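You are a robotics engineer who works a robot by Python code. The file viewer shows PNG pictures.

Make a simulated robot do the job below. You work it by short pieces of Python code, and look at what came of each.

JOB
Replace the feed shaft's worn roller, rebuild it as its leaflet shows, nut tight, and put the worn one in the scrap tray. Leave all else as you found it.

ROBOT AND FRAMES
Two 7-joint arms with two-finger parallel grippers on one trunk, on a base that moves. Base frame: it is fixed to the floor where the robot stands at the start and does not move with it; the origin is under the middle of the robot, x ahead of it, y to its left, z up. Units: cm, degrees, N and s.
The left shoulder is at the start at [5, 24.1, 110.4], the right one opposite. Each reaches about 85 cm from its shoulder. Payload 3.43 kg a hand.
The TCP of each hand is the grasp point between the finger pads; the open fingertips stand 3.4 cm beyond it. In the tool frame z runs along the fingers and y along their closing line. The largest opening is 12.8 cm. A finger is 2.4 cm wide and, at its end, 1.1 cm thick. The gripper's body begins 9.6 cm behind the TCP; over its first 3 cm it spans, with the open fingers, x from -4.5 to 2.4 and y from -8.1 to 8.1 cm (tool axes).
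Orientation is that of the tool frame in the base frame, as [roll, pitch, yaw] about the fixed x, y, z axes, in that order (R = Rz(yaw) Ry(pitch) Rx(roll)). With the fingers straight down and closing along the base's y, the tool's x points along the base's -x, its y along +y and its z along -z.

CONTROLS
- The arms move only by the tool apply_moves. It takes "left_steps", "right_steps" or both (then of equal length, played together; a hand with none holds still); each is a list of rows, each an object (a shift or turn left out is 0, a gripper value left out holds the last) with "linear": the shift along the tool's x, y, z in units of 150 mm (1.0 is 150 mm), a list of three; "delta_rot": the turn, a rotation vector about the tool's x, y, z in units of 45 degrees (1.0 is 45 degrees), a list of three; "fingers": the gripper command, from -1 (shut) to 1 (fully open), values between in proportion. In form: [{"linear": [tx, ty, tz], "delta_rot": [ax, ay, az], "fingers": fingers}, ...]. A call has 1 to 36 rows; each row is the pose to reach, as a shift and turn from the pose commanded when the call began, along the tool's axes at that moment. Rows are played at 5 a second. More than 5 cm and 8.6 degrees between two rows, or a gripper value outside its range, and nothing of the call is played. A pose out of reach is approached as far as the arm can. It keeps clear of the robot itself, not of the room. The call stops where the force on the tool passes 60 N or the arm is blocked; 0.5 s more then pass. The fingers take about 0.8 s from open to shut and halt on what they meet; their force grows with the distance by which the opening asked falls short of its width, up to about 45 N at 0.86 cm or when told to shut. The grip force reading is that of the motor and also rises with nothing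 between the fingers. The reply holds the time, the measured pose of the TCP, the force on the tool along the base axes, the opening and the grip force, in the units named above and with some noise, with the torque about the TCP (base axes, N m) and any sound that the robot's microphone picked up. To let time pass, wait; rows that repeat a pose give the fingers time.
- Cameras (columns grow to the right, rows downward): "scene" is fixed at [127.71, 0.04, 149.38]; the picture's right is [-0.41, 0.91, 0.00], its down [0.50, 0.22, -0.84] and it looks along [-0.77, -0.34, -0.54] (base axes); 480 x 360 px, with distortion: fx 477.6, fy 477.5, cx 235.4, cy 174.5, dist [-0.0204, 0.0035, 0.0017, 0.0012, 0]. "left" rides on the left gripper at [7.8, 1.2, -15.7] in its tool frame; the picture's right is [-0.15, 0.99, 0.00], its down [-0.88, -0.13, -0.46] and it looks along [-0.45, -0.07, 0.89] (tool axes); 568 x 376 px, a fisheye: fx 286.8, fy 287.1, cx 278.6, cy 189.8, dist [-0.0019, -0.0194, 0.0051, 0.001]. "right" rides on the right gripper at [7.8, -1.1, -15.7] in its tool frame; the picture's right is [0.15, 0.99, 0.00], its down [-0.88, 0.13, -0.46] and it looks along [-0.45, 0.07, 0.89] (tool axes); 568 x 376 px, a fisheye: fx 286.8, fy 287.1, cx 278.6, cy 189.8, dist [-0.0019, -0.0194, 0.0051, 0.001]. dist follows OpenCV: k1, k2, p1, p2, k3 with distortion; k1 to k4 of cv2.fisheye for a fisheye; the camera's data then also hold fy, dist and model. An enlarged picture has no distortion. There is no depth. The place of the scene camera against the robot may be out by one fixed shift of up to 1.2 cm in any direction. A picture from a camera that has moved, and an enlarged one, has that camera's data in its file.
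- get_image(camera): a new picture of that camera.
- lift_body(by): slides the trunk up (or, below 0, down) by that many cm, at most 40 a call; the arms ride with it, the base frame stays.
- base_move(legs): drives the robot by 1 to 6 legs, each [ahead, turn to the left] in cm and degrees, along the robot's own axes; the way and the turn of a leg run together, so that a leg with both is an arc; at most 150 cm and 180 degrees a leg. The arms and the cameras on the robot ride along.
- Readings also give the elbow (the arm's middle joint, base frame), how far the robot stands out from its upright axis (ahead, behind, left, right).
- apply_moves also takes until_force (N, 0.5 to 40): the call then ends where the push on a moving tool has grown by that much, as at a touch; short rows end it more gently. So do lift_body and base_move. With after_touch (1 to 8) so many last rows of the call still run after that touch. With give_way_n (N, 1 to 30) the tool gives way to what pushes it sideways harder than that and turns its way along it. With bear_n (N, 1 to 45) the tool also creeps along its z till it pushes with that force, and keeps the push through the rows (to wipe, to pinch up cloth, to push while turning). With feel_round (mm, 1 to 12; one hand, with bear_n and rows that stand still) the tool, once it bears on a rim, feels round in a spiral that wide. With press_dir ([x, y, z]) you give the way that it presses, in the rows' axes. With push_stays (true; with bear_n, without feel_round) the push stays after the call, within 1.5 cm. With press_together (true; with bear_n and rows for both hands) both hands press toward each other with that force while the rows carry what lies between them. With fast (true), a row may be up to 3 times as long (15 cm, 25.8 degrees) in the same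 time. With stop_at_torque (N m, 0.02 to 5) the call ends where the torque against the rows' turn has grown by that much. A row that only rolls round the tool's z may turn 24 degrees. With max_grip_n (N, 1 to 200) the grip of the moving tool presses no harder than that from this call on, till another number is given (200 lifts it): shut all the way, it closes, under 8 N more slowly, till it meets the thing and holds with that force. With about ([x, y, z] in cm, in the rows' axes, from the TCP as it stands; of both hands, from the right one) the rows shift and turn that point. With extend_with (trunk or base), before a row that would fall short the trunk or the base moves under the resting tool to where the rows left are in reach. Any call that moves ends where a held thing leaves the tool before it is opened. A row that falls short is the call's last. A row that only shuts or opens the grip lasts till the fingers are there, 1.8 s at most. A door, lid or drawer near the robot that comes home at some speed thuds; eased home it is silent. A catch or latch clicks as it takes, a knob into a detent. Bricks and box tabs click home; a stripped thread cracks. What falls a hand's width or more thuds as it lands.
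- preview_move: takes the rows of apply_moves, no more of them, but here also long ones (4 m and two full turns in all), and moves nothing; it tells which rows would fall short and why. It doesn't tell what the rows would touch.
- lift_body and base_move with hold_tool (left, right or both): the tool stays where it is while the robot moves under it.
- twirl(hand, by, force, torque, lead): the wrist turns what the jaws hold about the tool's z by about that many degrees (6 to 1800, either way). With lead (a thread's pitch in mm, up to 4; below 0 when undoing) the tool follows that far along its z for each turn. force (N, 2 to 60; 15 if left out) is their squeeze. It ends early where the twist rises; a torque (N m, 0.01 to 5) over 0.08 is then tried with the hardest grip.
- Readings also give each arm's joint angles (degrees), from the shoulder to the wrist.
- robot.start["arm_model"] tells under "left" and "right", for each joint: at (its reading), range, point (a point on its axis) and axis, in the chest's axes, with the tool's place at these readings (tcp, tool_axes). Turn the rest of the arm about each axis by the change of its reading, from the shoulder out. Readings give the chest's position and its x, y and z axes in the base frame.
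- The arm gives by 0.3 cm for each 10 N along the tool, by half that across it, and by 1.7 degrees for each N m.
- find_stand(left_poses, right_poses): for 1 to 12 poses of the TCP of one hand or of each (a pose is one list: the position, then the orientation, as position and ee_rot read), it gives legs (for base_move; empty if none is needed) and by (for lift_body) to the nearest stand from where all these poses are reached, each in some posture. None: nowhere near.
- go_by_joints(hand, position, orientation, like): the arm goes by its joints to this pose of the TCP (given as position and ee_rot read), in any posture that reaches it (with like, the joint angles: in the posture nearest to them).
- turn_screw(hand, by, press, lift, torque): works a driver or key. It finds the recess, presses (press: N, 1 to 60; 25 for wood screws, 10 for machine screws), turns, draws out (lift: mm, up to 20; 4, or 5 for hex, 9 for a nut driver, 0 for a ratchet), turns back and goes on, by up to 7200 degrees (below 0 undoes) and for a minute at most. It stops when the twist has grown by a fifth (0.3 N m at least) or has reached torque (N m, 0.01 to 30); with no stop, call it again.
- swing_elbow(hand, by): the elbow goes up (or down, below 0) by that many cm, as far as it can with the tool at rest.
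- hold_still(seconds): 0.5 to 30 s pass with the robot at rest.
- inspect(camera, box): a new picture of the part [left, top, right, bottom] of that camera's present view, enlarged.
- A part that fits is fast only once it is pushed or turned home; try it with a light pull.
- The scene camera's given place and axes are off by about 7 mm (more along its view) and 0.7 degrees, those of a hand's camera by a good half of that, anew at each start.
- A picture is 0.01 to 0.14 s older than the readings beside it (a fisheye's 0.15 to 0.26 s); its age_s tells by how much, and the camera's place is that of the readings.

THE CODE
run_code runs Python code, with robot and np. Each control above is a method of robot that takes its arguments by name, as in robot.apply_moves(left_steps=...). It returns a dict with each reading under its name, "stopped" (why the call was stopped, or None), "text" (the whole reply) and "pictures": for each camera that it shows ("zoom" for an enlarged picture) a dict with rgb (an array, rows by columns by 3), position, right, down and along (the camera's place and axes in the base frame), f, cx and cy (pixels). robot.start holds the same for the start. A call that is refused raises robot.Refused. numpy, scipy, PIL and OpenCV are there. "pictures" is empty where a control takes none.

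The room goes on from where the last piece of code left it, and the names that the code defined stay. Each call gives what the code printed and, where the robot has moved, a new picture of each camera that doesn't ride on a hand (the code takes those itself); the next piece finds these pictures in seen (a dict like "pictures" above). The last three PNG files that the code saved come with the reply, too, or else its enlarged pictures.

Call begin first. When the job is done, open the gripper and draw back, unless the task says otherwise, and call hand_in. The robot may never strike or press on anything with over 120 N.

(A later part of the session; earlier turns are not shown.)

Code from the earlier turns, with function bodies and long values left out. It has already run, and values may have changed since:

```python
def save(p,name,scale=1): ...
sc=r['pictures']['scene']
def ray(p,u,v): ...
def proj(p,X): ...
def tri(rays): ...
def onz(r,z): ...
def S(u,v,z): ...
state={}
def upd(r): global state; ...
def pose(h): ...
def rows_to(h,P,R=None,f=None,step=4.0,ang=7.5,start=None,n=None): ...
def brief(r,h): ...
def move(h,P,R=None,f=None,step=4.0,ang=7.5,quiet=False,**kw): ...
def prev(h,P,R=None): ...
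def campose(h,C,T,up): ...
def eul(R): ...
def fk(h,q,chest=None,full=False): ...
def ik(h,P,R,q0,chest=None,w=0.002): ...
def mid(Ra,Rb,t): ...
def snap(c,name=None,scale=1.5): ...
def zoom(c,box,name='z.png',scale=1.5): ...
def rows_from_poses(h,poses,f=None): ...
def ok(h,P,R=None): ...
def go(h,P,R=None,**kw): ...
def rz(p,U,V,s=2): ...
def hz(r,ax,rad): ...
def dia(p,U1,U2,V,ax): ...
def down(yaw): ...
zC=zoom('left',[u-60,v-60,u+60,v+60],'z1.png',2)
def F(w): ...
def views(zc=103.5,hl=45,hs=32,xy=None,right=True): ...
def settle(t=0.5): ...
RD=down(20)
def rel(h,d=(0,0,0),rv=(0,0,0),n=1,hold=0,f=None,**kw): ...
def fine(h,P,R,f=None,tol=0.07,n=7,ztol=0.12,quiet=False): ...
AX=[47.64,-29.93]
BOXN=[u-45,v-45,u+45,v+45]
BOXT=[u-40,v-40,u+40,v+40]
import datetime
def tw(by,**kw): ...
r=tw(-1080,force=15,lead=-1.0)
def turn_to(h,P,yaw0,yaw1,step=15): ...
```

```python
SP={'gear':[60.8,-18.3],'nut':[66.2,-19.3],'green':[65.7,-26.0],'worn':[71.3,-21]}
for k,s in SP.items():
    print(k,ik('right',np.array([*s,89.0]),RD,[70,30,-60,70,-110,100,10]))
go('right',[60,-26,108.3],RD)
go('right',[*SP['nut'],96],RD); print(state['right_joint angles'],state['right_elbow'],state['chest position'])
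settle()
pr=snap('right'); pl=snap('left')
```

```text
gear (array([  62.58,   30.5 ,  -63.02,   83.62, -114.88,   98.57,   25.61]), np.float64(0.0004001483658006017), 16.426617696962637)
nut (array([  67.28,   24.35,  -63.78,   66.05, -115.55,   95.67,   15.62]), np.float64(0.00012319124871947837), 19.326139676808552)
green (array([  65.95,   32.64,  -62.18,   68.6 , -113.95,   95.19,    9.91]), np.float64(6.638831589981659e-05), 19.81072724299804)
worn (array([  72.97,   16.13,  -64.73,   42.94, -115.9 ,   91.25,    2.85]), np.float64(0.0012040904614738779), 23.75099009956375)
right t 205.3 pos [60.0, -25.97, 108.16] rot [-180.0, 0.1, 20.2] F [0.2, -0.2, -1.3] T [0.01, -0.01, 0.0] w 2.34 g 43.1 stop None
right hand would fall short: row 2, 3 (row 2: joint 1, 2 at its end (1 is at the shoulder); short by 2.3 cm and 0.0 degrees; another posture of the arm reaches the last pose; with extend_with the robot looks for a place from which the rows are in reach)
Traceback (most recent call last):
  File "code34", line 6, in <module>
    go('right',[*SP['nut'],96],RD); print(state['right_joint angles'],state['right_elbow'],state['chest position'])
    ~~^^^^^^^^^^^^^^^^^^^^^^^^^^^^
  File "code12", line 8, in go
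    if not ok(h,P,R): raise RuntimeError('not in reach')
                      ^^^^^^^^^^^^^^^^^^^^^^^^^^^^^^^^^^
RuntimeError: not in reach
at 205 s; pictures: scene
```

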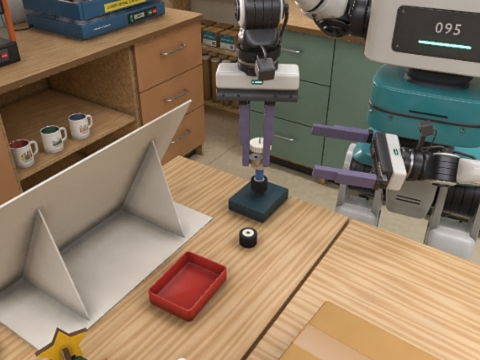

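```python
print(state['right_joint angles'],state['right_elbow'])
for Pq in ([38,-41,107],[36,-38,107],[34,-42,107]):
    Pq=np.array(Pq,float); print(Pq)
    qa,e,m=ik('right',Pq,RD,[-20,100,30,115,-70,100,20]); print(qa,e,m,fk('right',qa,full=True)[2][3])
    qb,e,m=ik('right',Pq,RD,[60,75,-50,115,-80,110,20]); print(qb,e,m,fk('right',qb,full=True)[2][3])
    for t in np.linspace(0,1,5):
        p,r_,pts=fk('right',qa+(qb-qa)*t,full=True);print('  ',p,r_[:,2],pts[3])
```

```text
[-48.8, 144.8, 45.7, 85.4, -55.3, 78.0, 13.1] [34.37, -40.53, 136.72]
[ 38. -41. 107.]
[-15.89  83.07  40.83 126.35 -80.32 113.88  15.02] 0.0006682009615692737 1.122948798438287 [ 14.52 -55.06 118.15]
[ 66.22  96.11 -47.   126.34 -76.24 103.96  12.85] 0.0005105801144011911 11.038090196112705 [ 12.59 -55.11 122.9 ]
   [ 38. -41. 107.] [-0. -0. -1.] [ 14.52 -55.06 118.15]
   [ 38.93 -39.8  107.26] [ 0.   -0.01 -1.  ] [ 15.72 -55.11 119.73]
   [ 39.13 -39.67 107.51] [ 0.   -0.03 -1.  ] [ 15.67 -55.13 121.46]
   [ 38.75 -40.27 107.5 ] [-0.   -0.03 -1.  ] [ 14.49 -55.13 122.69]
   [ 38. -41. 107.] [-0. -0. -1.] [ 12.59 -55.11 122.9 ]
[ 36. -38. 107.]
[-15.    83.14  41.25 133.07 -76.46 113.49  22.57] 0.0006842554012495816 1.5089288242961345 [ 14.56 -55.07 118.21]
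[ 67.2   96.23 -46.   133.06 -73.32 103.7   19.79] 0.0005400983831749101 10.937988138111649 [ 12.48 -55.1  122.94]
   [ 36. -38. 107.] [-0. -0. -1.] [ 14.56 -55.07 118.21]
   [ 36.75 -36.94 107.23] [ 0.   -0.01 -1.  ] [ 15.73 -55.11 119.83]
   [ 36.91 -36.85 107.44] [ 0.   -0.03 -1.  ] [ 15.63 -55.13 121.56]
   [ 36.6  -37.4  107.42] [-0.   -0.03 -1.  ] [ 14.41 -55.13 122.77]
   [ 36. -38. 107.] [-0. -0. -1.] [ 12.48 -55.1  122.94]
[ 34. -42. 107.]
[ 33.48 126.09 -30.36 131.5  -61.99  77.05  -1.3 ] 0.002339422079737568 12.502472855963106 [  5.54 -49.78 136.41]
[ 70.77 106.48 -52.15 131.5  -72.92 100.68   8.41] 0.0007784170134296798 12.503218158951967 [  7.26 -54.31 124.46]
   [ 34. -42. 107.] [-0. -0. -1.] [  5.54 -49.78 136.41]
   [ 33.44 -42.23 106.85] [ 0.    0.02 -1.  ] [  4.69 -51.26 133.05]
   [ 33.27 -42.22 106.7 ] [ 0.    0.03 -1.  ] [  4.75 -52.51 129.8 ]
   [ 33.47 -42.11 106.7 ] [-0.    0.03 -1.  ] [  5.65 -53.53 126.87]
   [ 34. -42. 107.] [-0. -0. -1.] [  7.26 -54.31 124.46]
at 205 s; pictures: none, as the robot has not moved
```

```python
go('right',[50,-28,110],RD,quiet=True); go('right',[36,-37,110],RD,quiet=True); go('right',[36,-38,106.5],RD)
print(state['right_joint angles'],state['right_elbow'])
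r=upd(robot.swing_elbow(hand='right',by=float(123-state['right_elbow'][2]))); brief(r,'right'); print(r['right_joint angles'],r['right_elbow'])
qa=np.array(state['right_joint angles'])
Pq=np.array([40,-37,106.5]); qb,e,m=ik('right',Pq,RD,[88,80,-65,125,-80,108,20]); print(qb,e,m)
for t in np.linspace(0,1,5):
    p,r_,pts=fk('right',qa+(qb-qa)*t,full=True);print('  ',p,r_[:,2],pts[3])
```

```text
right t 208.6 pos [35.84, -38.08, 106.64] rot [-180.0, -0.1, 19.8] F [0.2, -0.7, 0.1] T [-0.03, -0.02, -0.02] w 2.34 g 41.9 stop None
[-9.3, 80.6, 36.2, 133.6, -77.8, 115.4, 23.0] [14.61, -54.93, 116.68]
right t 210.4 pos [35.83, -38.04, 106.61] rot [180.0, 0.0, 19.8] F [0.0, -0.2, -0.9] T [0.01, 0.01, -0.01] w 2.34 g 42.4 stop None
[-47.9, 84.3, 70.6, 134.1, -76.8, 108.8, 21.5] [13.29, -55.12, 120.27]
[ 85.86  87.15 -66.77 127.74 -78.19 105.13  22.12] 0.0001226901452795347 9.871970862211
   [ 35.95 -37.93 106.52] [ 0. -0. -1.] [ 13.42 -55.08 120.04]
   [ 37.26 -36.72 106.13] [ 0.    0.03 -1.  ] [ 15.05 -55.03 119.47]
   [ 38.45 -36.07 106.11] [ 0.    0.04 -1.  ] [ 16.48 -54.96 119.87]
   [ 39.38 -36.2  106.3 ] [-0.    0.02 -1.  ] [ 17.27 -54.91 120.85]
   [ 40.  -37.  106.5] [-0. -0. -1.] [ 17.29 -54.91 121.88]
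at 210 s; pictures: scene
```

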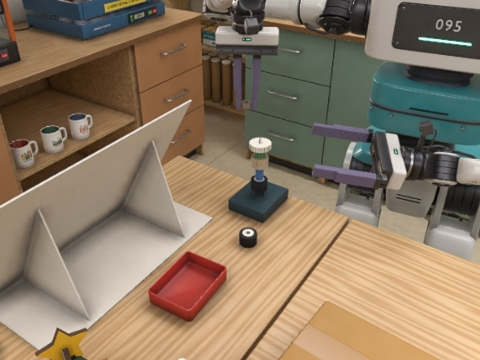

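```python
r=upd(robot.go_by_joints(hand='right',position=list(map(float,Pq)),orientation=[180.,0.,20.],like=list(map(float,qb))))
brief(r,'right'); print(r['right_joint angles'],r['right_elbow'],r['chest position'])
def pv(h,pts,R=None):
    p,R0=pose(h); R=R0 if R is None else R; poses=[]
    for k,x in enumerate(pts): poses.append((np.array(x,float),R))
    print(robot.preview_move(**{h+'_steps':rows_from_poses(h,poses)})['text'])
for k,s in SP.items():
    pv('right',[[47.6,-30,108.3],[60,-26,108.3],[*s,96],[*s,89],[*s,96],[60,-26,108.3],[47.6,-30,109],[47.6,-30,100]],RD)
```

```text
right t 215.5 pos [40.01, -36.98, 106.42] rot [179.9, 0.0, 20.1] F [-1.3, -0.7, -0.3] T [0.02, -0.08, 0.03] w 2.34 g 42.9 stop None
[57.9, 85.8, -38.0, 127.9, -79.3, 107.0, 22.7] [17.5, -55.03, 120.57] [8.86, 0.05, 121.28]
every row is in reach
every row is in reach
every row is in reach
every row is in reach
at 215 s; pictures: scene
```

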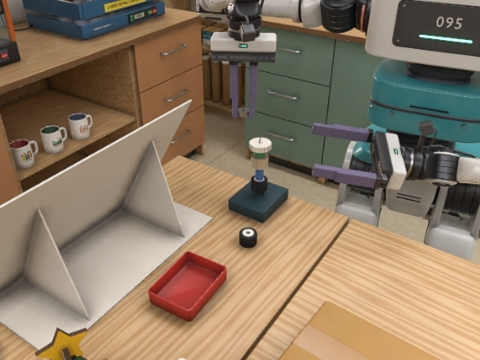

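```python
def path(h,pts,R=None,f=None,step=3.0,hold=1,**kw):
    p,R0=pose(h); R=R0 if R is None else R; poses=[]
    for x in pts:
        x=np.array(x,float); n=max(1,int(np.ceil(np.linalg.norm(x-p)/step)))
        poses+=[(p+(x-p)*i/n,R) for i in range(1,n+1)]; p=x
    poses+=[poses[-1]]*hold
    rows=rows_from_poses(h,poses,f)
    t=robot.preview_move(**{h+'_steps':rows})['text']
    if 'every row' not in t: raise RuntimeError(t)
    r=upd(robot.apply_moves(**{h+'_steps':rows},**kw)); brief(r,h); print('   q',r[h+'_joint angles'],'elbow',r[h+'_elbow'])
    return r
path('right',[[41,-35,108.5],[47.6,-29,108.5],[60,-24,108.5]],RD)
path('right',[[*SP['nut'],104],[*SP['nut'],94]],RD)
settle()
pr=snap('right'); pl=snap('left')
```

```text
right t 218.0 pos [60.02, -24.12, 108.56] rot [179.9, -0.1, 20.1] F [-0.3, -0.2, -0.5] T [0.01, -0.01, -0.03] w 2.34 g 42.5 stop None
   q [96.9, 41.8, -81.3, 85.7, -85.8, 103.6, 24.9] elbow [38.39, -43.38, 124.97]
right t 220.0 pos [66.14, -19.1, 93.95] rot [179.9, -0.1, 20.0] F [-0.2, -0.6, -0.5] T [0.02, 0.04, 0.0] w 2.34 g 42.4 stop None
   q [83.6, 28.2, -87.0, 68.4, -95.2, 87.8, 20.2] elbow [41.91, -37.01, 118.68]
at 221 s; pictures: scene, right.png, left.png
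```

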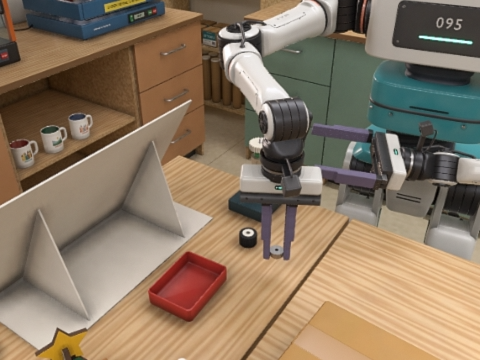

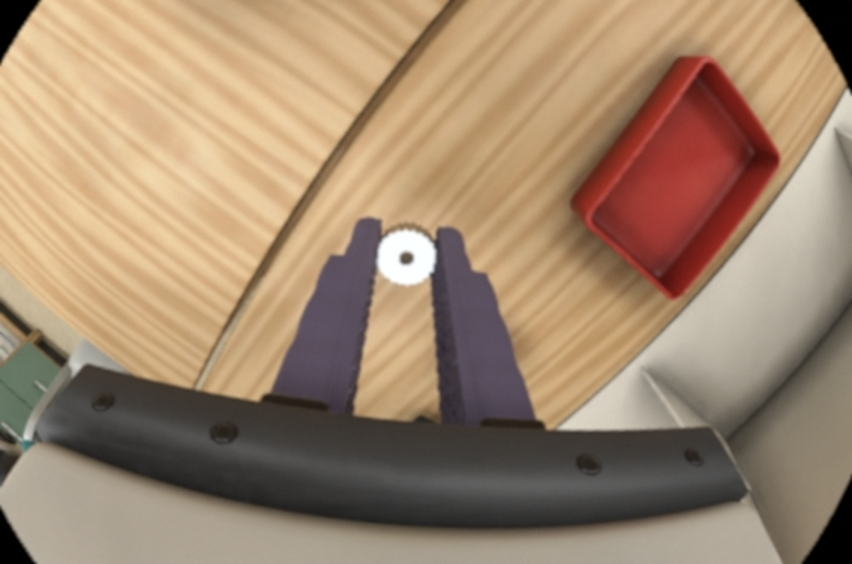

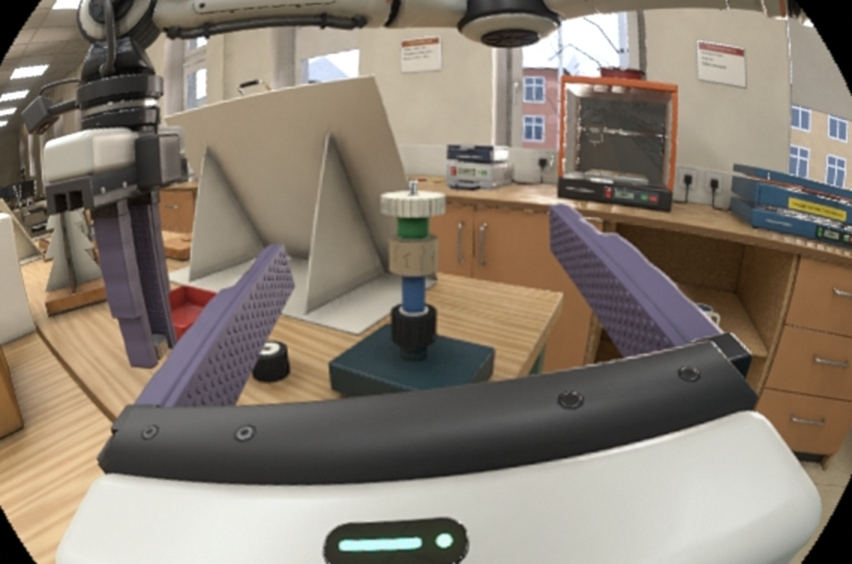

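```python
def touch_down(h,dz,force=3,step=0.1,**kw):
    n=min(36,int(np.ceil(dz/step)))
    r=rel(h,(0,0,-dz),n=n,until_force=force,**kw); brief(r,h); return r
fine('right',[*SP['nut'],90.2],RD)
r=touch_down('right',2.0)
settle(); brief(state,'right'); print(state['right_mean force'])
```

```text
right t 224.6 pos [66.19, -19.36, 90.21] rot [180.0, 0.1, 20.1] F [-0.8, 0.2, -0.8] T [0.03, -0.02, 0.01] w 2.34 g 42.7 stop None
right t 227.3 pos [66.19, -19.14, 89.52] rot [180.0, 0.1, 20.1] F [-0.4, -0.1, 0.2] T [0.01, 0.03, 0.0] w 2.34 g 42.4 stop stopped in row 11 (right hand): the force on the tool changed by as much as was asked; the commanded pose now lies on the row's line, as far along as the tool got
right t 227.9 pos [66.19, -19.14, 89.52] rot [180.0, 0.1, 20.1] F [0.1, -0.4, 0.0] T [0.04, 0.0, 0.01] w 2.34 g 42.4 stop None
[0.1, 0.02, 0.41]
at 228 s; pictures: scene
```

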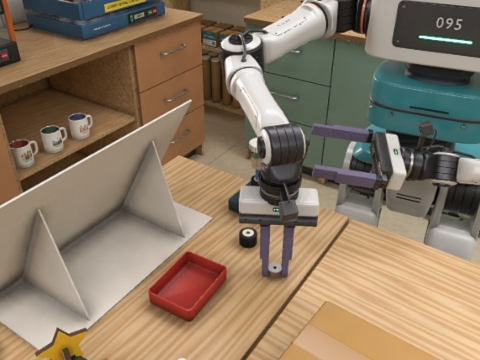

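```python
r=rel('right',(0,0,-0.12),hold=4); brief(r,'right'); print(r.get('right_mean force'))
u,v=proj(sc,[*SP['nut'],87]); z=zoom('scene',[u-40,v-30,u+40,v+30],'z1.png',2)
```

```text
right t 228.9 pos [66.19, -19.13, 89.52] rot [179.9, 0.1, 20.1] F [-0.1, -1.8, 4.3] T [-0.04, 0.05, 0.01] w 2.34 g 43.1 stop None
[0.28, -0.85, 3.56]
at 229 s; pictures: scene, z1.png
```

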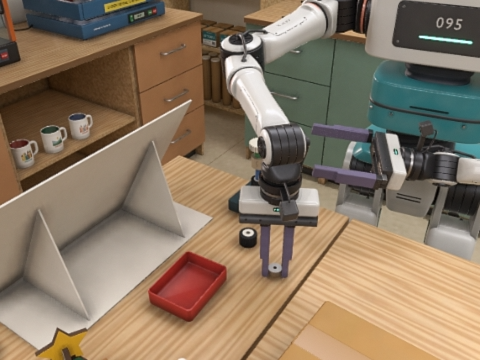

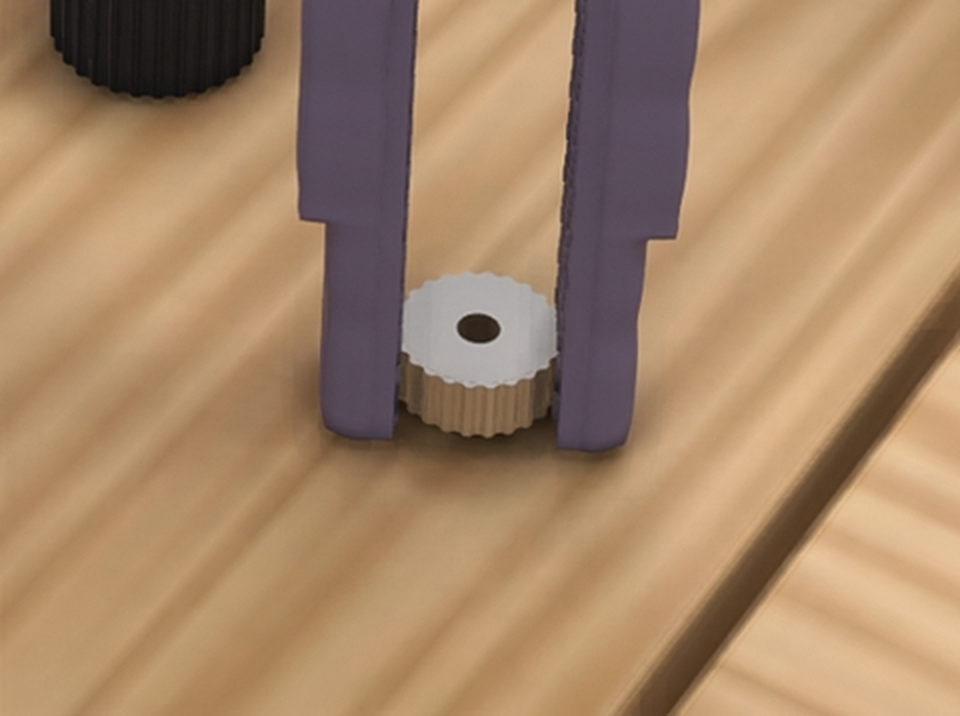

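```python
REC={}
rel('right',(0,0,0.09),hold=2); REC['nut']=pose('right')[0]; print(REC)
refnut=zoom('right',BOXN,None)
def grip_open(w,steps=4):
    w0=state['right_width']
    rows=[{'fingers':F(w0+(w-w0)*i/steps)} for i in range(1,steps+1)]+[{'fingers':F(w)}]*2
    r=upd(robot.apply_moves(right_steps=rows)); settle(); brief(state,'right')
grip_open(4.0)
z=zoom('right',BOXN,'z1.png',1)
path('right',[[*SP['nut'],93]],RD,step=1)
path('right',[[*SP['nut'],102],[60,-24,108.5],[*AX,108.5]],RD,f=F(6.2))
fine('right',[*AX,106.6],RD)
V=views(102,right=False)
```

```text
{'nut': array([ 66.17, -19.09,  89.52])}
right t 231.7 pos [66.16, -19.2, 89.36] rot [179.9, 0.1, 20.2] F [0.2, 0.3, 0.3] T [0.0, 0.0, 0.0] w 3.96 g 0.1 stop None
right t 233.0 pos [66.35, -19.42, 93.09] rot [179.9, 0.1, 19.5] F [0.7, 0.9, -0.9] T [0.01, -0.01, 0.01] w 3.96 g 0.1 stop None
   q [82.9, 28.1, -87.1, 67.7, -95.7, 87.2, 20.2] elbow [41.99, -37.04, 118.29]
right t 236.0 pos [47.63, -30.04, 108.39] rot [-179.7, -0.1, 20.0] F [-0.7, 0.2, -0.2] T [-0.03, -0.02, 0.0] w 6.16 g 0.0 stop None
   q [94.5, 65.8, -75.3, 116.0, -79.6, 105.6, 31.9] elbow [28.01, -51.64, 123.3]
right t 239.9 pos [47.67, -29.92, 106.61] rot [-179.9, 0.0, 20.0] F [0.5, 0.8, 0.6] T [0.01, -0.04, 0.0] w 6.16 g 0.0 stop None
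at 240 s; pictures: scene, z1.png, zl.png, zs.png
```

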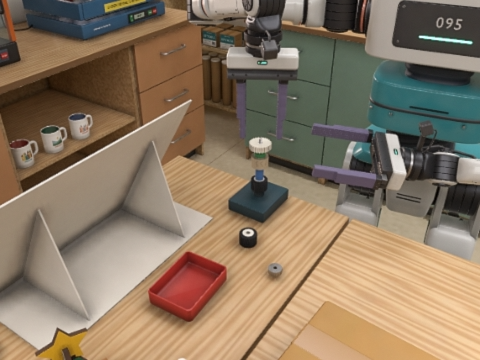

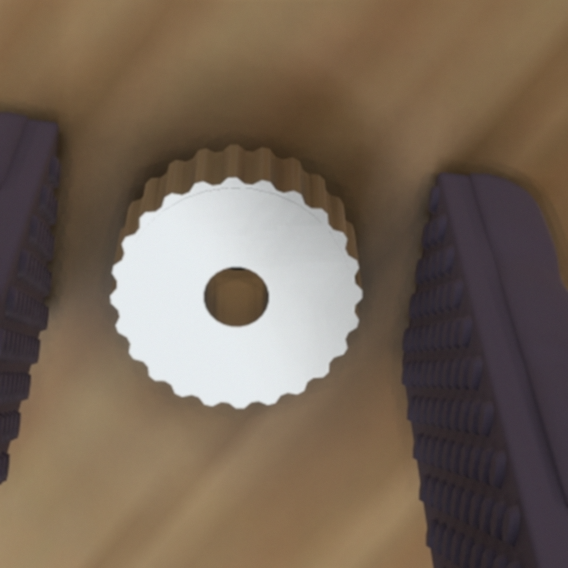

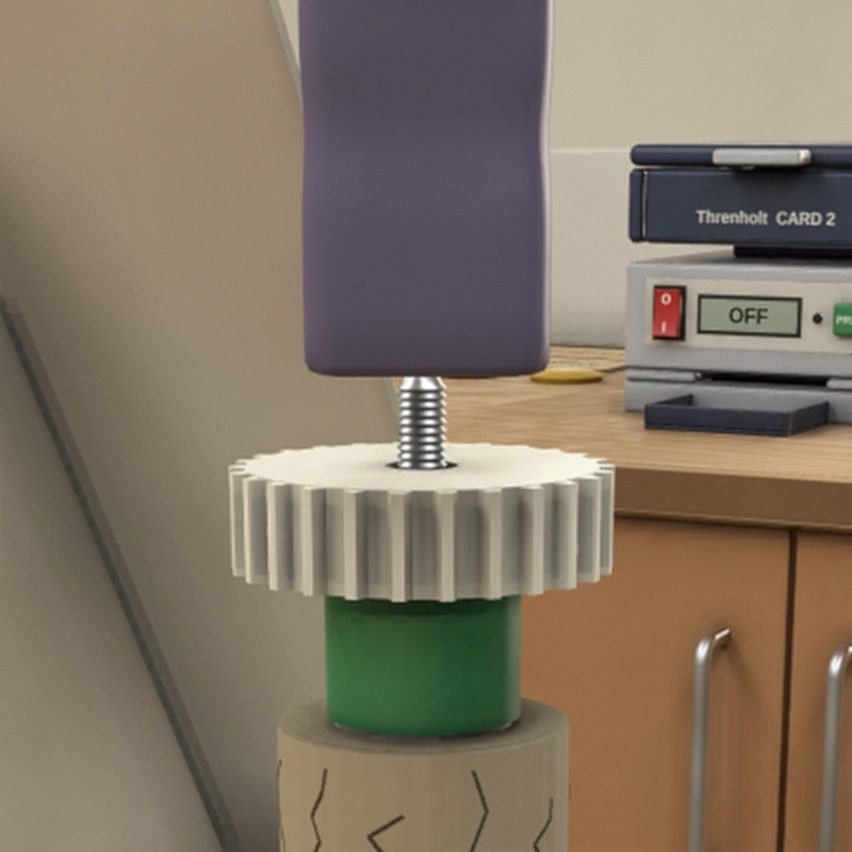

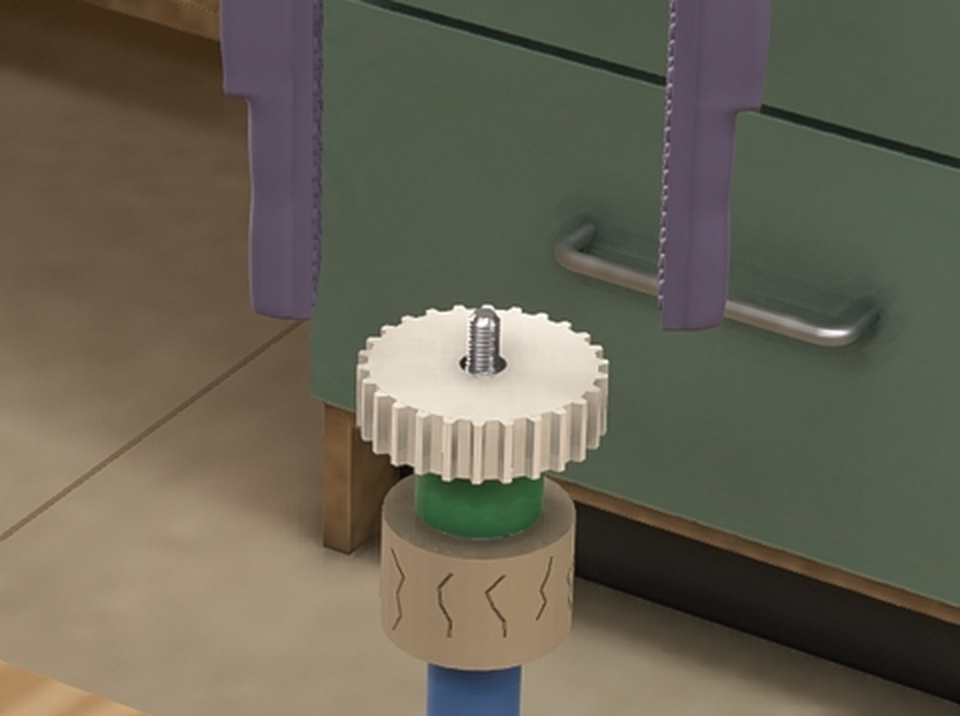

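```python
L=V['l']
zt=hz(rz(L,427,376,1.5),AX,3.08+0.8); off=(state['right_position'][2]-3.4)-zt
print('tip cam',zt,'offset',off)
for n,U,Vv,rad in [('shafttip',423,372,0.2),('geartop',423,492,2.35),('gearbot',423,601,2.35),('greenbot',423,737,1.2),('worntop',423,755,1.83)]:
    print(n,hz(rz(L,U,Vv,1.5),AX,rad)+off)
for n,U,Vv,rad in [('geartop',556,376,2.35),('gearbot',556,486,2.35),('greenbot',556,624,1.2),('worntop',556,642,1.83),('wornbot',556,842,1.83),('bluebot',558,1067,0.9)]:
    print(n,hz(rz(zC,U,Vv,2),AX,rad)+off)
```

```text
tip cam 103.26280583841948 offset -0.05280583841948783
shafttip 102.86837565297357
geartop 101.79359492412468
gearbot 100.578400501085
greenbot 98.72671541413868
worntop 98.66697352350492
geartop 101.8033897007688
gearbot 100.59591027522808
greenbot 98.74632759506396
worntop 98.68962172189656
wornbot 96.25895889966289
bluebot 92.9494588762544
at 240 s; pictures: none, as the robot has not moved
```

```python
def close(n=20,hold=4):
    rel('right',f=-1,hold=hold,max_grip_n=n); settle(0.8); brief(state,'right'); print('  mean',state['right_mean force'])
AX=[47.68,-29.97]
fine('right',[*AX,104.17],RD)
close(20)
REC['gear_on']=pose('right')[0]
V=views(101.5)
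```

```text
right t 241.8 pos [47.63, -29.93, 104.21] rot [-179.9, 0.0, 20.0] F [0.1, -0.4, 0.1] T [0.0, 0.01, 0.01] w 6.16 g 0.1 stop None
right t 245.2 pos [47.63, -29.93, 104.2] rot [-179.9, 0.0, 20.0] F [-0.2, -0.3, -0.5] T [0.0, 0.02, -0.02] w 4.21 g 16.9 stop None
  mean [-0.12, 0.0, -0.06]
at 245 s; pictures: scene, zl.png, zs.png, zr.png
```

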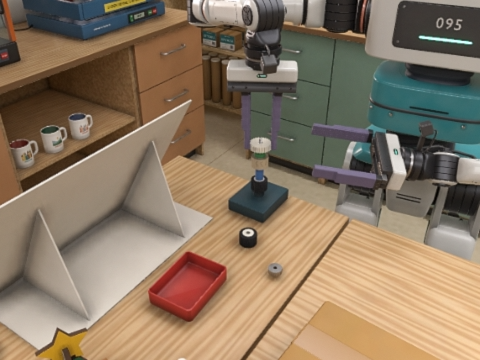

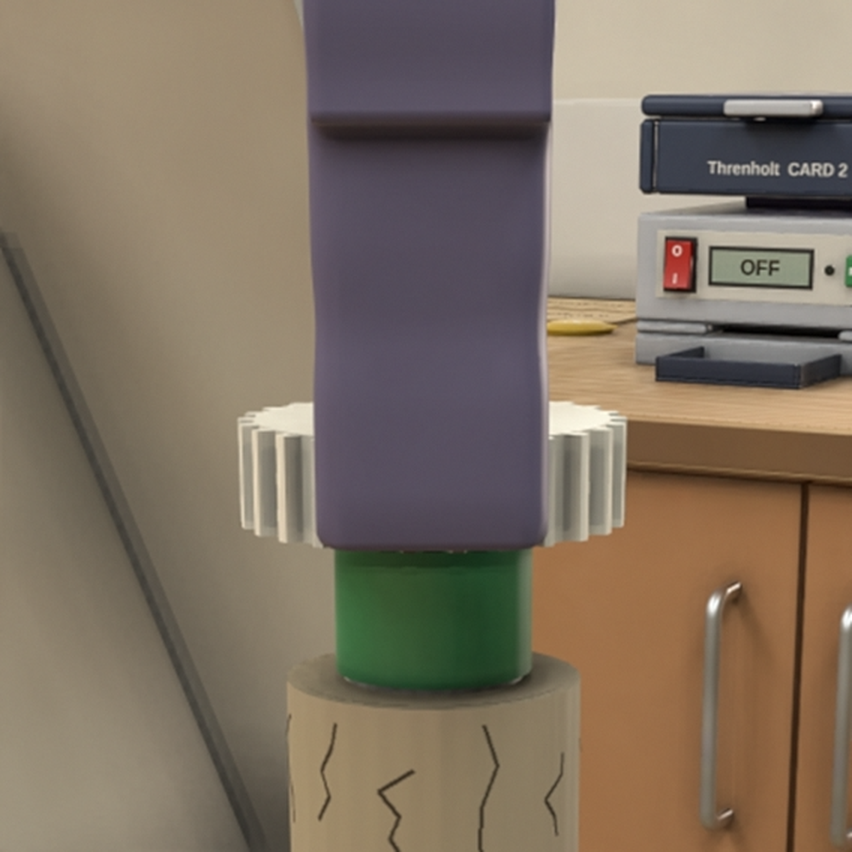

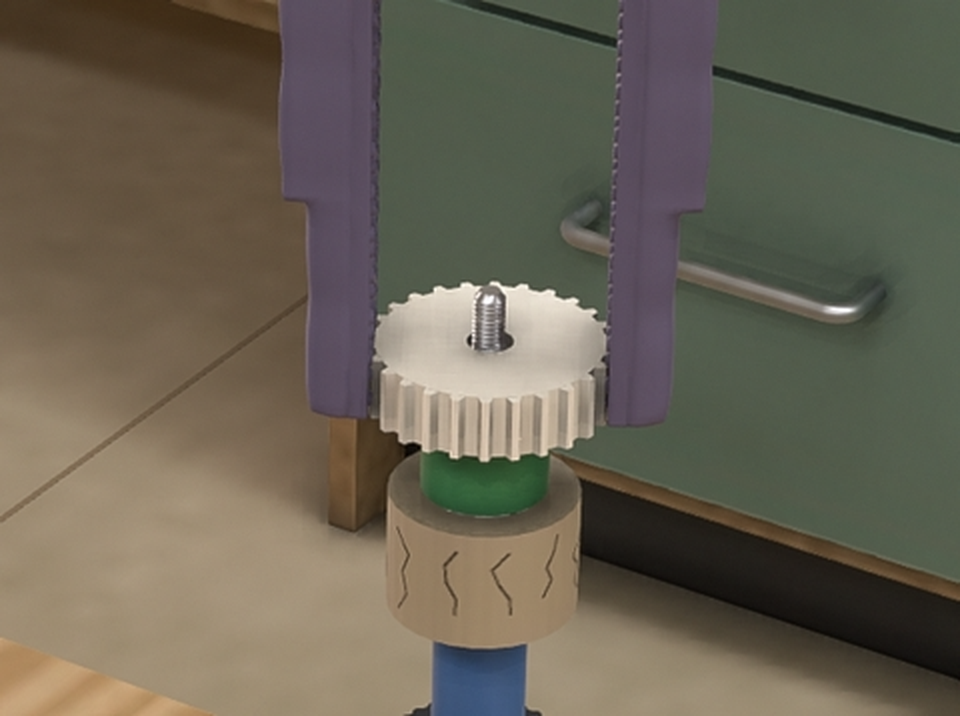

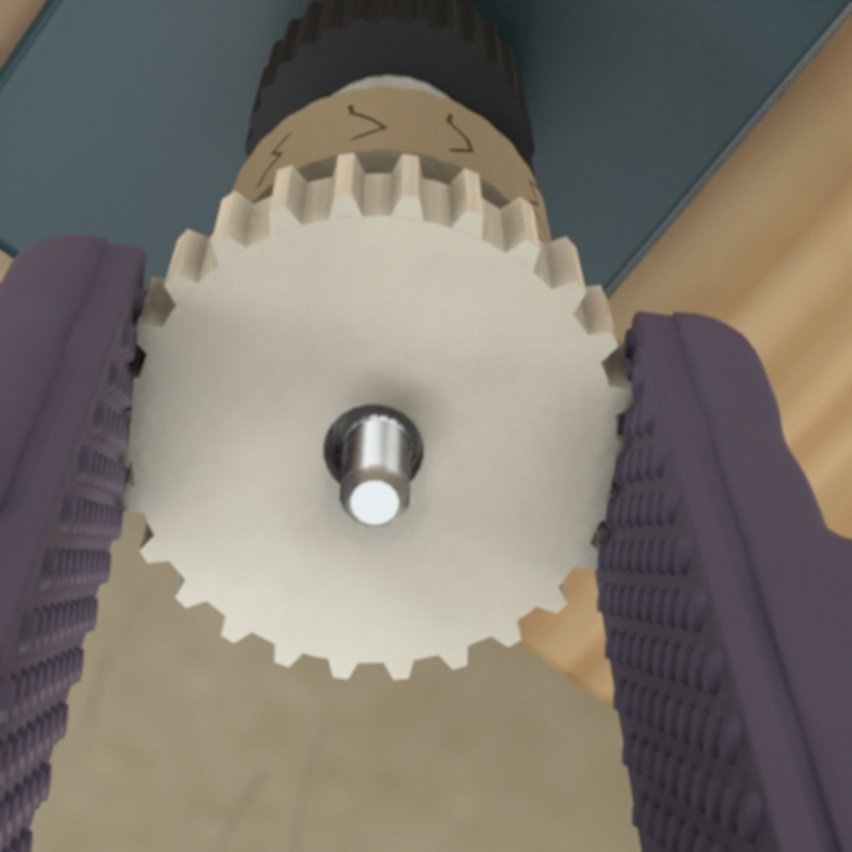

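```python
REF={}
REF['gear']=zoom('right',BOXN,None)
r=rel('right',(0,0,3.6),n=18,hold=1,until_force=8); brief(r,'right')
settle()
V=views(103)
```

```text
right t 249.2 pos [47.65, -29.98, 107.76] rot [-179.9, 0.0, 20.0] F [0.1, 0.2, -0.4] T [-0.01, 0.01, 0.01] w 4.21 g 17.1 stop None
at 250 s; pictures: scene, zl.png, zs.png, zr.png
```

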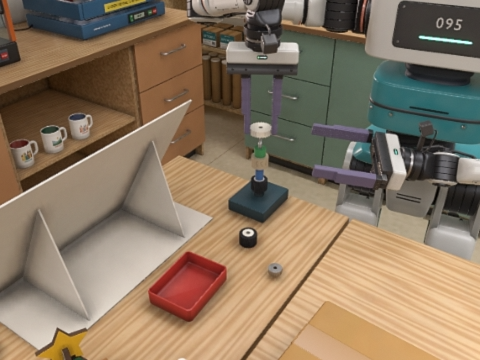

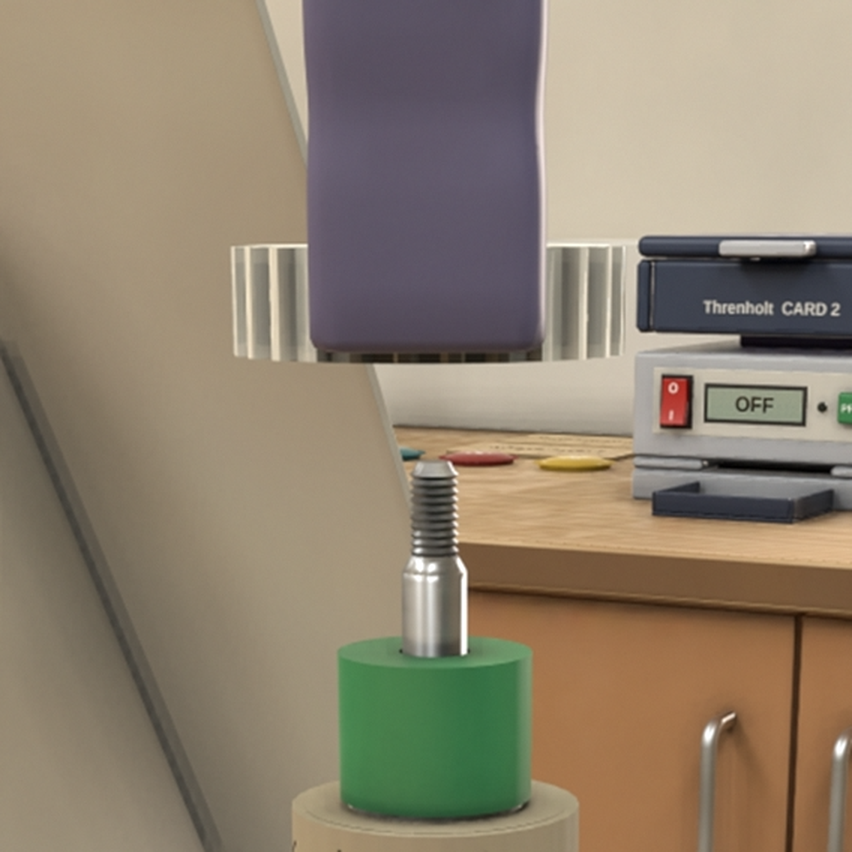

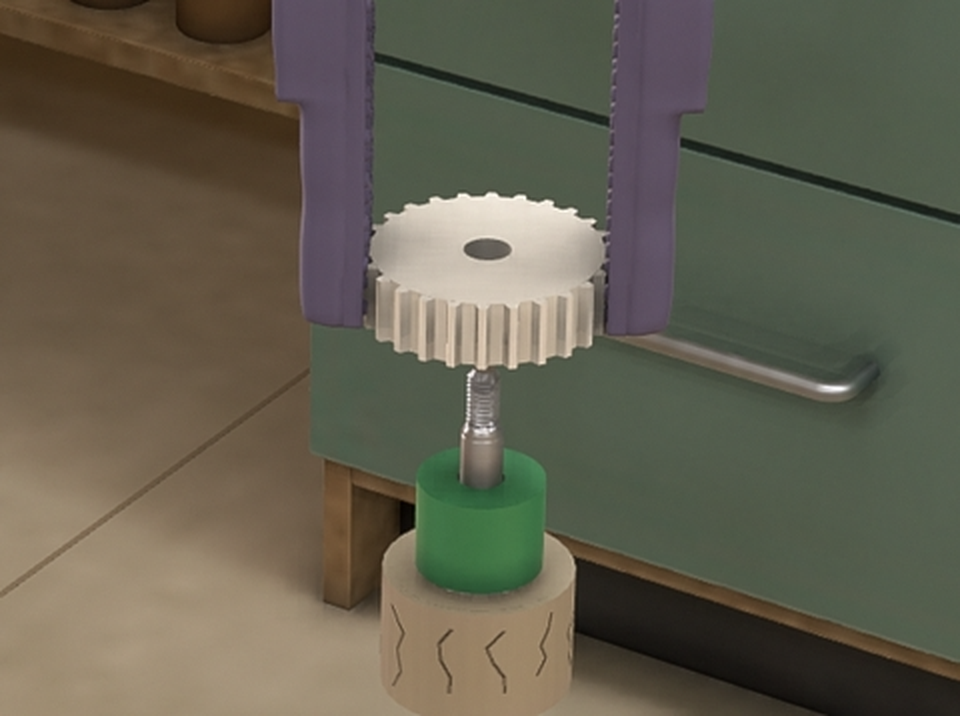

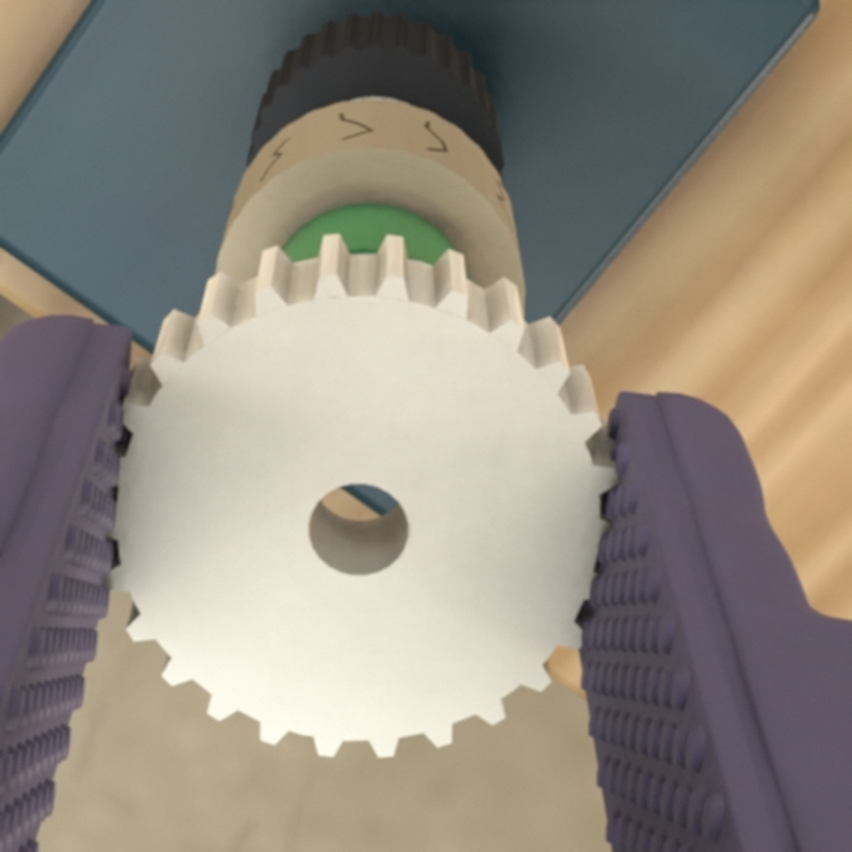

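```python
def park(name,zc,w):
    s=SP[name]
    path('right',[[*AX,108.6],[60,-24,108.6],[*s,102],[*s,92]],RD)
    assert not state['stopped']
    fine('right',[*s,zc+0.6],RD)
    r=touch_down('right',1.4)
    settle(); REC[name]=pose('right')[0]; print(name,REC[name],state['right_mean force'])
    assert r['stopped'] and abs(REC[name][2]-zc)<0.45
    grip_open(w)
    z=zoom('right',BOXN,'z1.png',1)
    path('right',[[*s,zc+4]],RD,step=0.8)
park('gear',85.95+3.6,5.8)
path('right',[[*SP['gear'],102],[60,-24,108.5],[*AX,108.5]],RD,f=F(3.8))
fine('right',[*AX,104.5],RD)
V=views(101,right=False)
```

```text
right t 252.8 pos [60.74, -18.23, 91.81] rot [179.9, -0.1, 20.2] F [0.5, -0.5, 0.8] T [-0.05, -0.02, -0.03] w 4.21 g 17.5 stop None
   q [81.1, 34.6, -87.7, 85.4, -97.2, 86.7, 30.8] elbow [40.33, -40.04, 117.37]
right t 259.3 pos [60.83, -18.1, 90.34] rot [-179.7, 0.4, 20.1] F [0.2, -0.9, -0.3] T [-0.02, -0.03, -0.02] w 4.21 g 17.6 stop None
right t 261.9 pos [60.84, -18.24, 89.61] rot [-179.7, 0.4, 20.1] F [-0.3, 0.5, -0.4] T [0.0, 0.0, -0.01] w 4.21 g 17.5 stop stopped in row 11 (right hand): the force on the tool changed by as much as was asked; the commanded pose now lies on the row's line, as far along as the tool got
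gear [ 60.84 -18.24  89.61] [-0.75, -0.45, 0.18]
right t 264.6 pos [60.84, -18.24, 89.62] rot [-179.7, 0.4, 20.1] F [-0.2, -0.1, -0.5] T [0.03, -0.02, -0.01] w 5.79 g 0.0 stop None
right t 265.9 pos [60.81, -18.25, 93.69] rot [179.8, -0.1, 20.0] F [0.3, -0.2, -0.8] T [0.0, -0.02, -0.02] w 5.79 g 0.0 stop None
   q [82.4, 34.9, -86.7, 85.8, -96.4, 88.5, 30.8] elbow [40.07, -39.97, 118.37]
right t 268.7 pos [47.59, -30.06, 108.2] rot [-180.0, 0.0, 19.9] F [0.5, -0.2, -0.1] T [0.02, 0.0, 0.02] w 3.82 g 0.1 stop None
   q [94.0, 65.4, -74.6, 115.6, -79.8, 106.3, 32.0] elbow [28.53, -51.37, 123.0]
right t 269.9 pos [47.66, -30.02, 104.58] rot [-180.0, 0.1, 19.9] F [0.6, -1.3, -0.7] T [0.0, 0.01, 0.02] w 3.82 g 0.0 stop None
at 270 s; pictures: scene, z1.png, zl.png, zs.png
```

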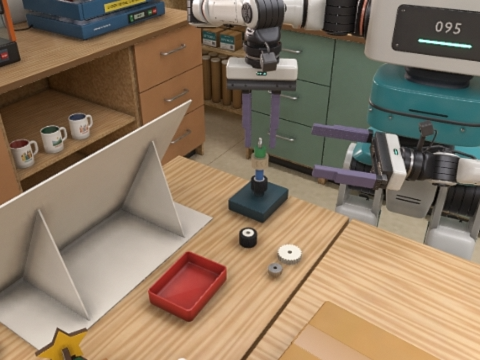

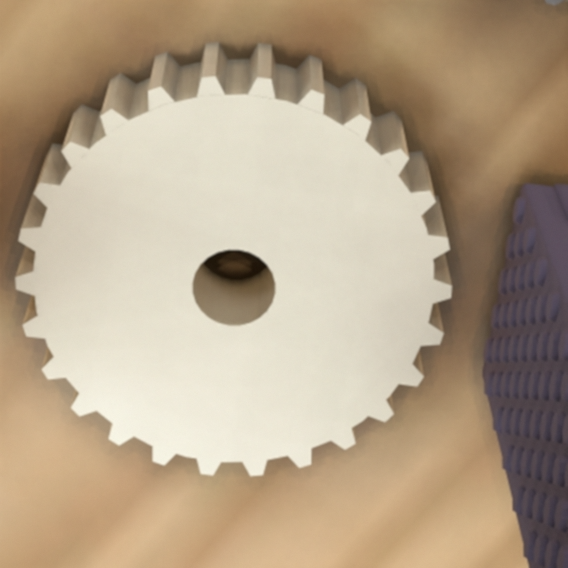

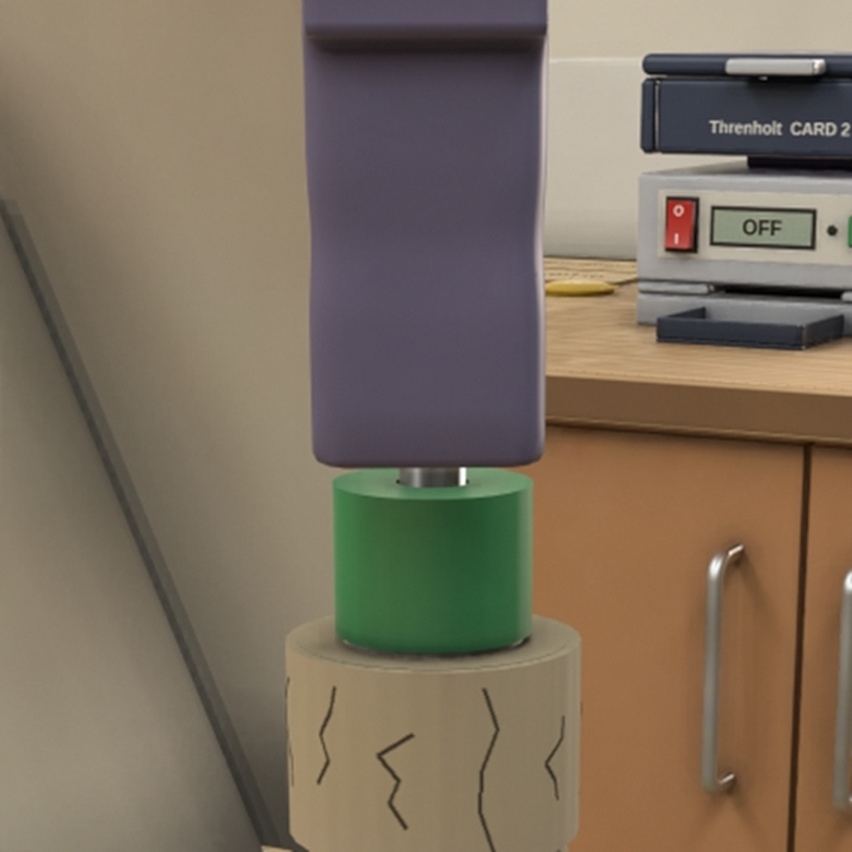

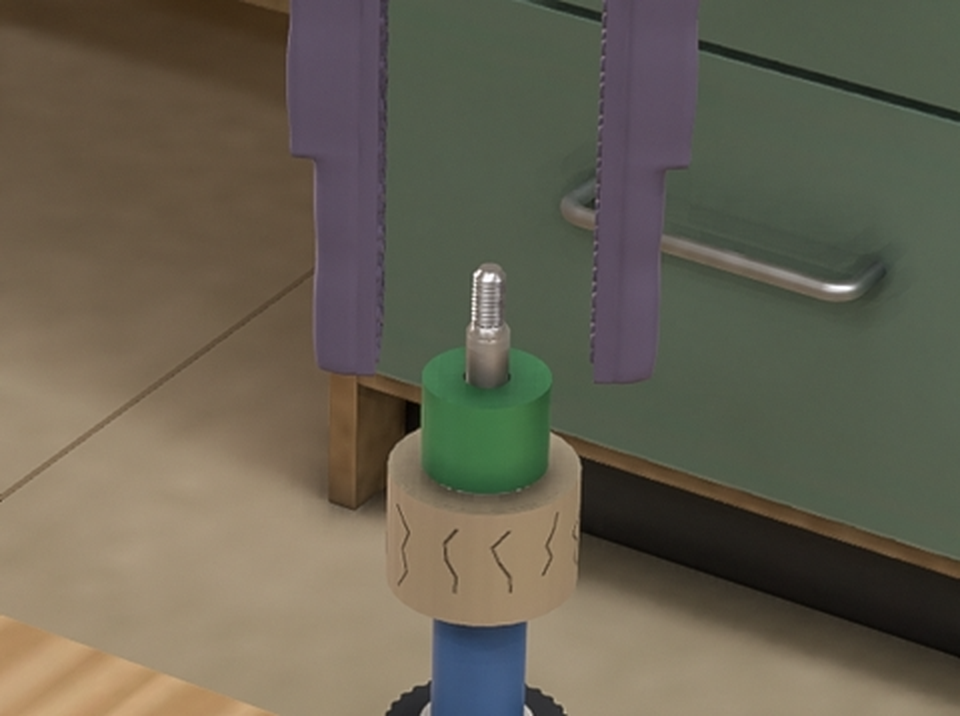

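```python
AX=[47.64,-30.0]
fine('right',[*AX,102.6],RD)
close(20)
REC['green_on']=pose('right')[0]; REF['green']=zoom('right',BOXN,None)
assert 1.9<state['right_width']<2.6
r=rel('right',(0,0,5.4),n=27,hold=1,until_force=8); brief(r,'right')
settle()
V=views(102.5)
```

```text
right t 271.7 pos [47.7, -29.97, 102.62] rot [-180.0, 0.1, 19.9] F [0.3, -0.6, -0.1] T [0.02, 0.01, 0.02] w 3.82 g 0.1 stop None
right t 274.7 pos [47.68, -29.96, 102.64] rot [-179.9, -0.3, 20.0] F [0.5, -0.2, 0.4] T [0.0, -0.03, 0.03] w 2.3 g 17.1 stop None
  mean [-0.12, 0.2, 0.35]
right t 280.5 pos [47.8, -29.89, 108.15] rot [-179.9, -0.3, 19.9] F [0.4, 1.1, -0.4] T [-0.02, 0.01, -0.03] w 2.3 g 16.8 stop None
at 281 s; pictures: scene, zl.png, zs.png, zr.png
```

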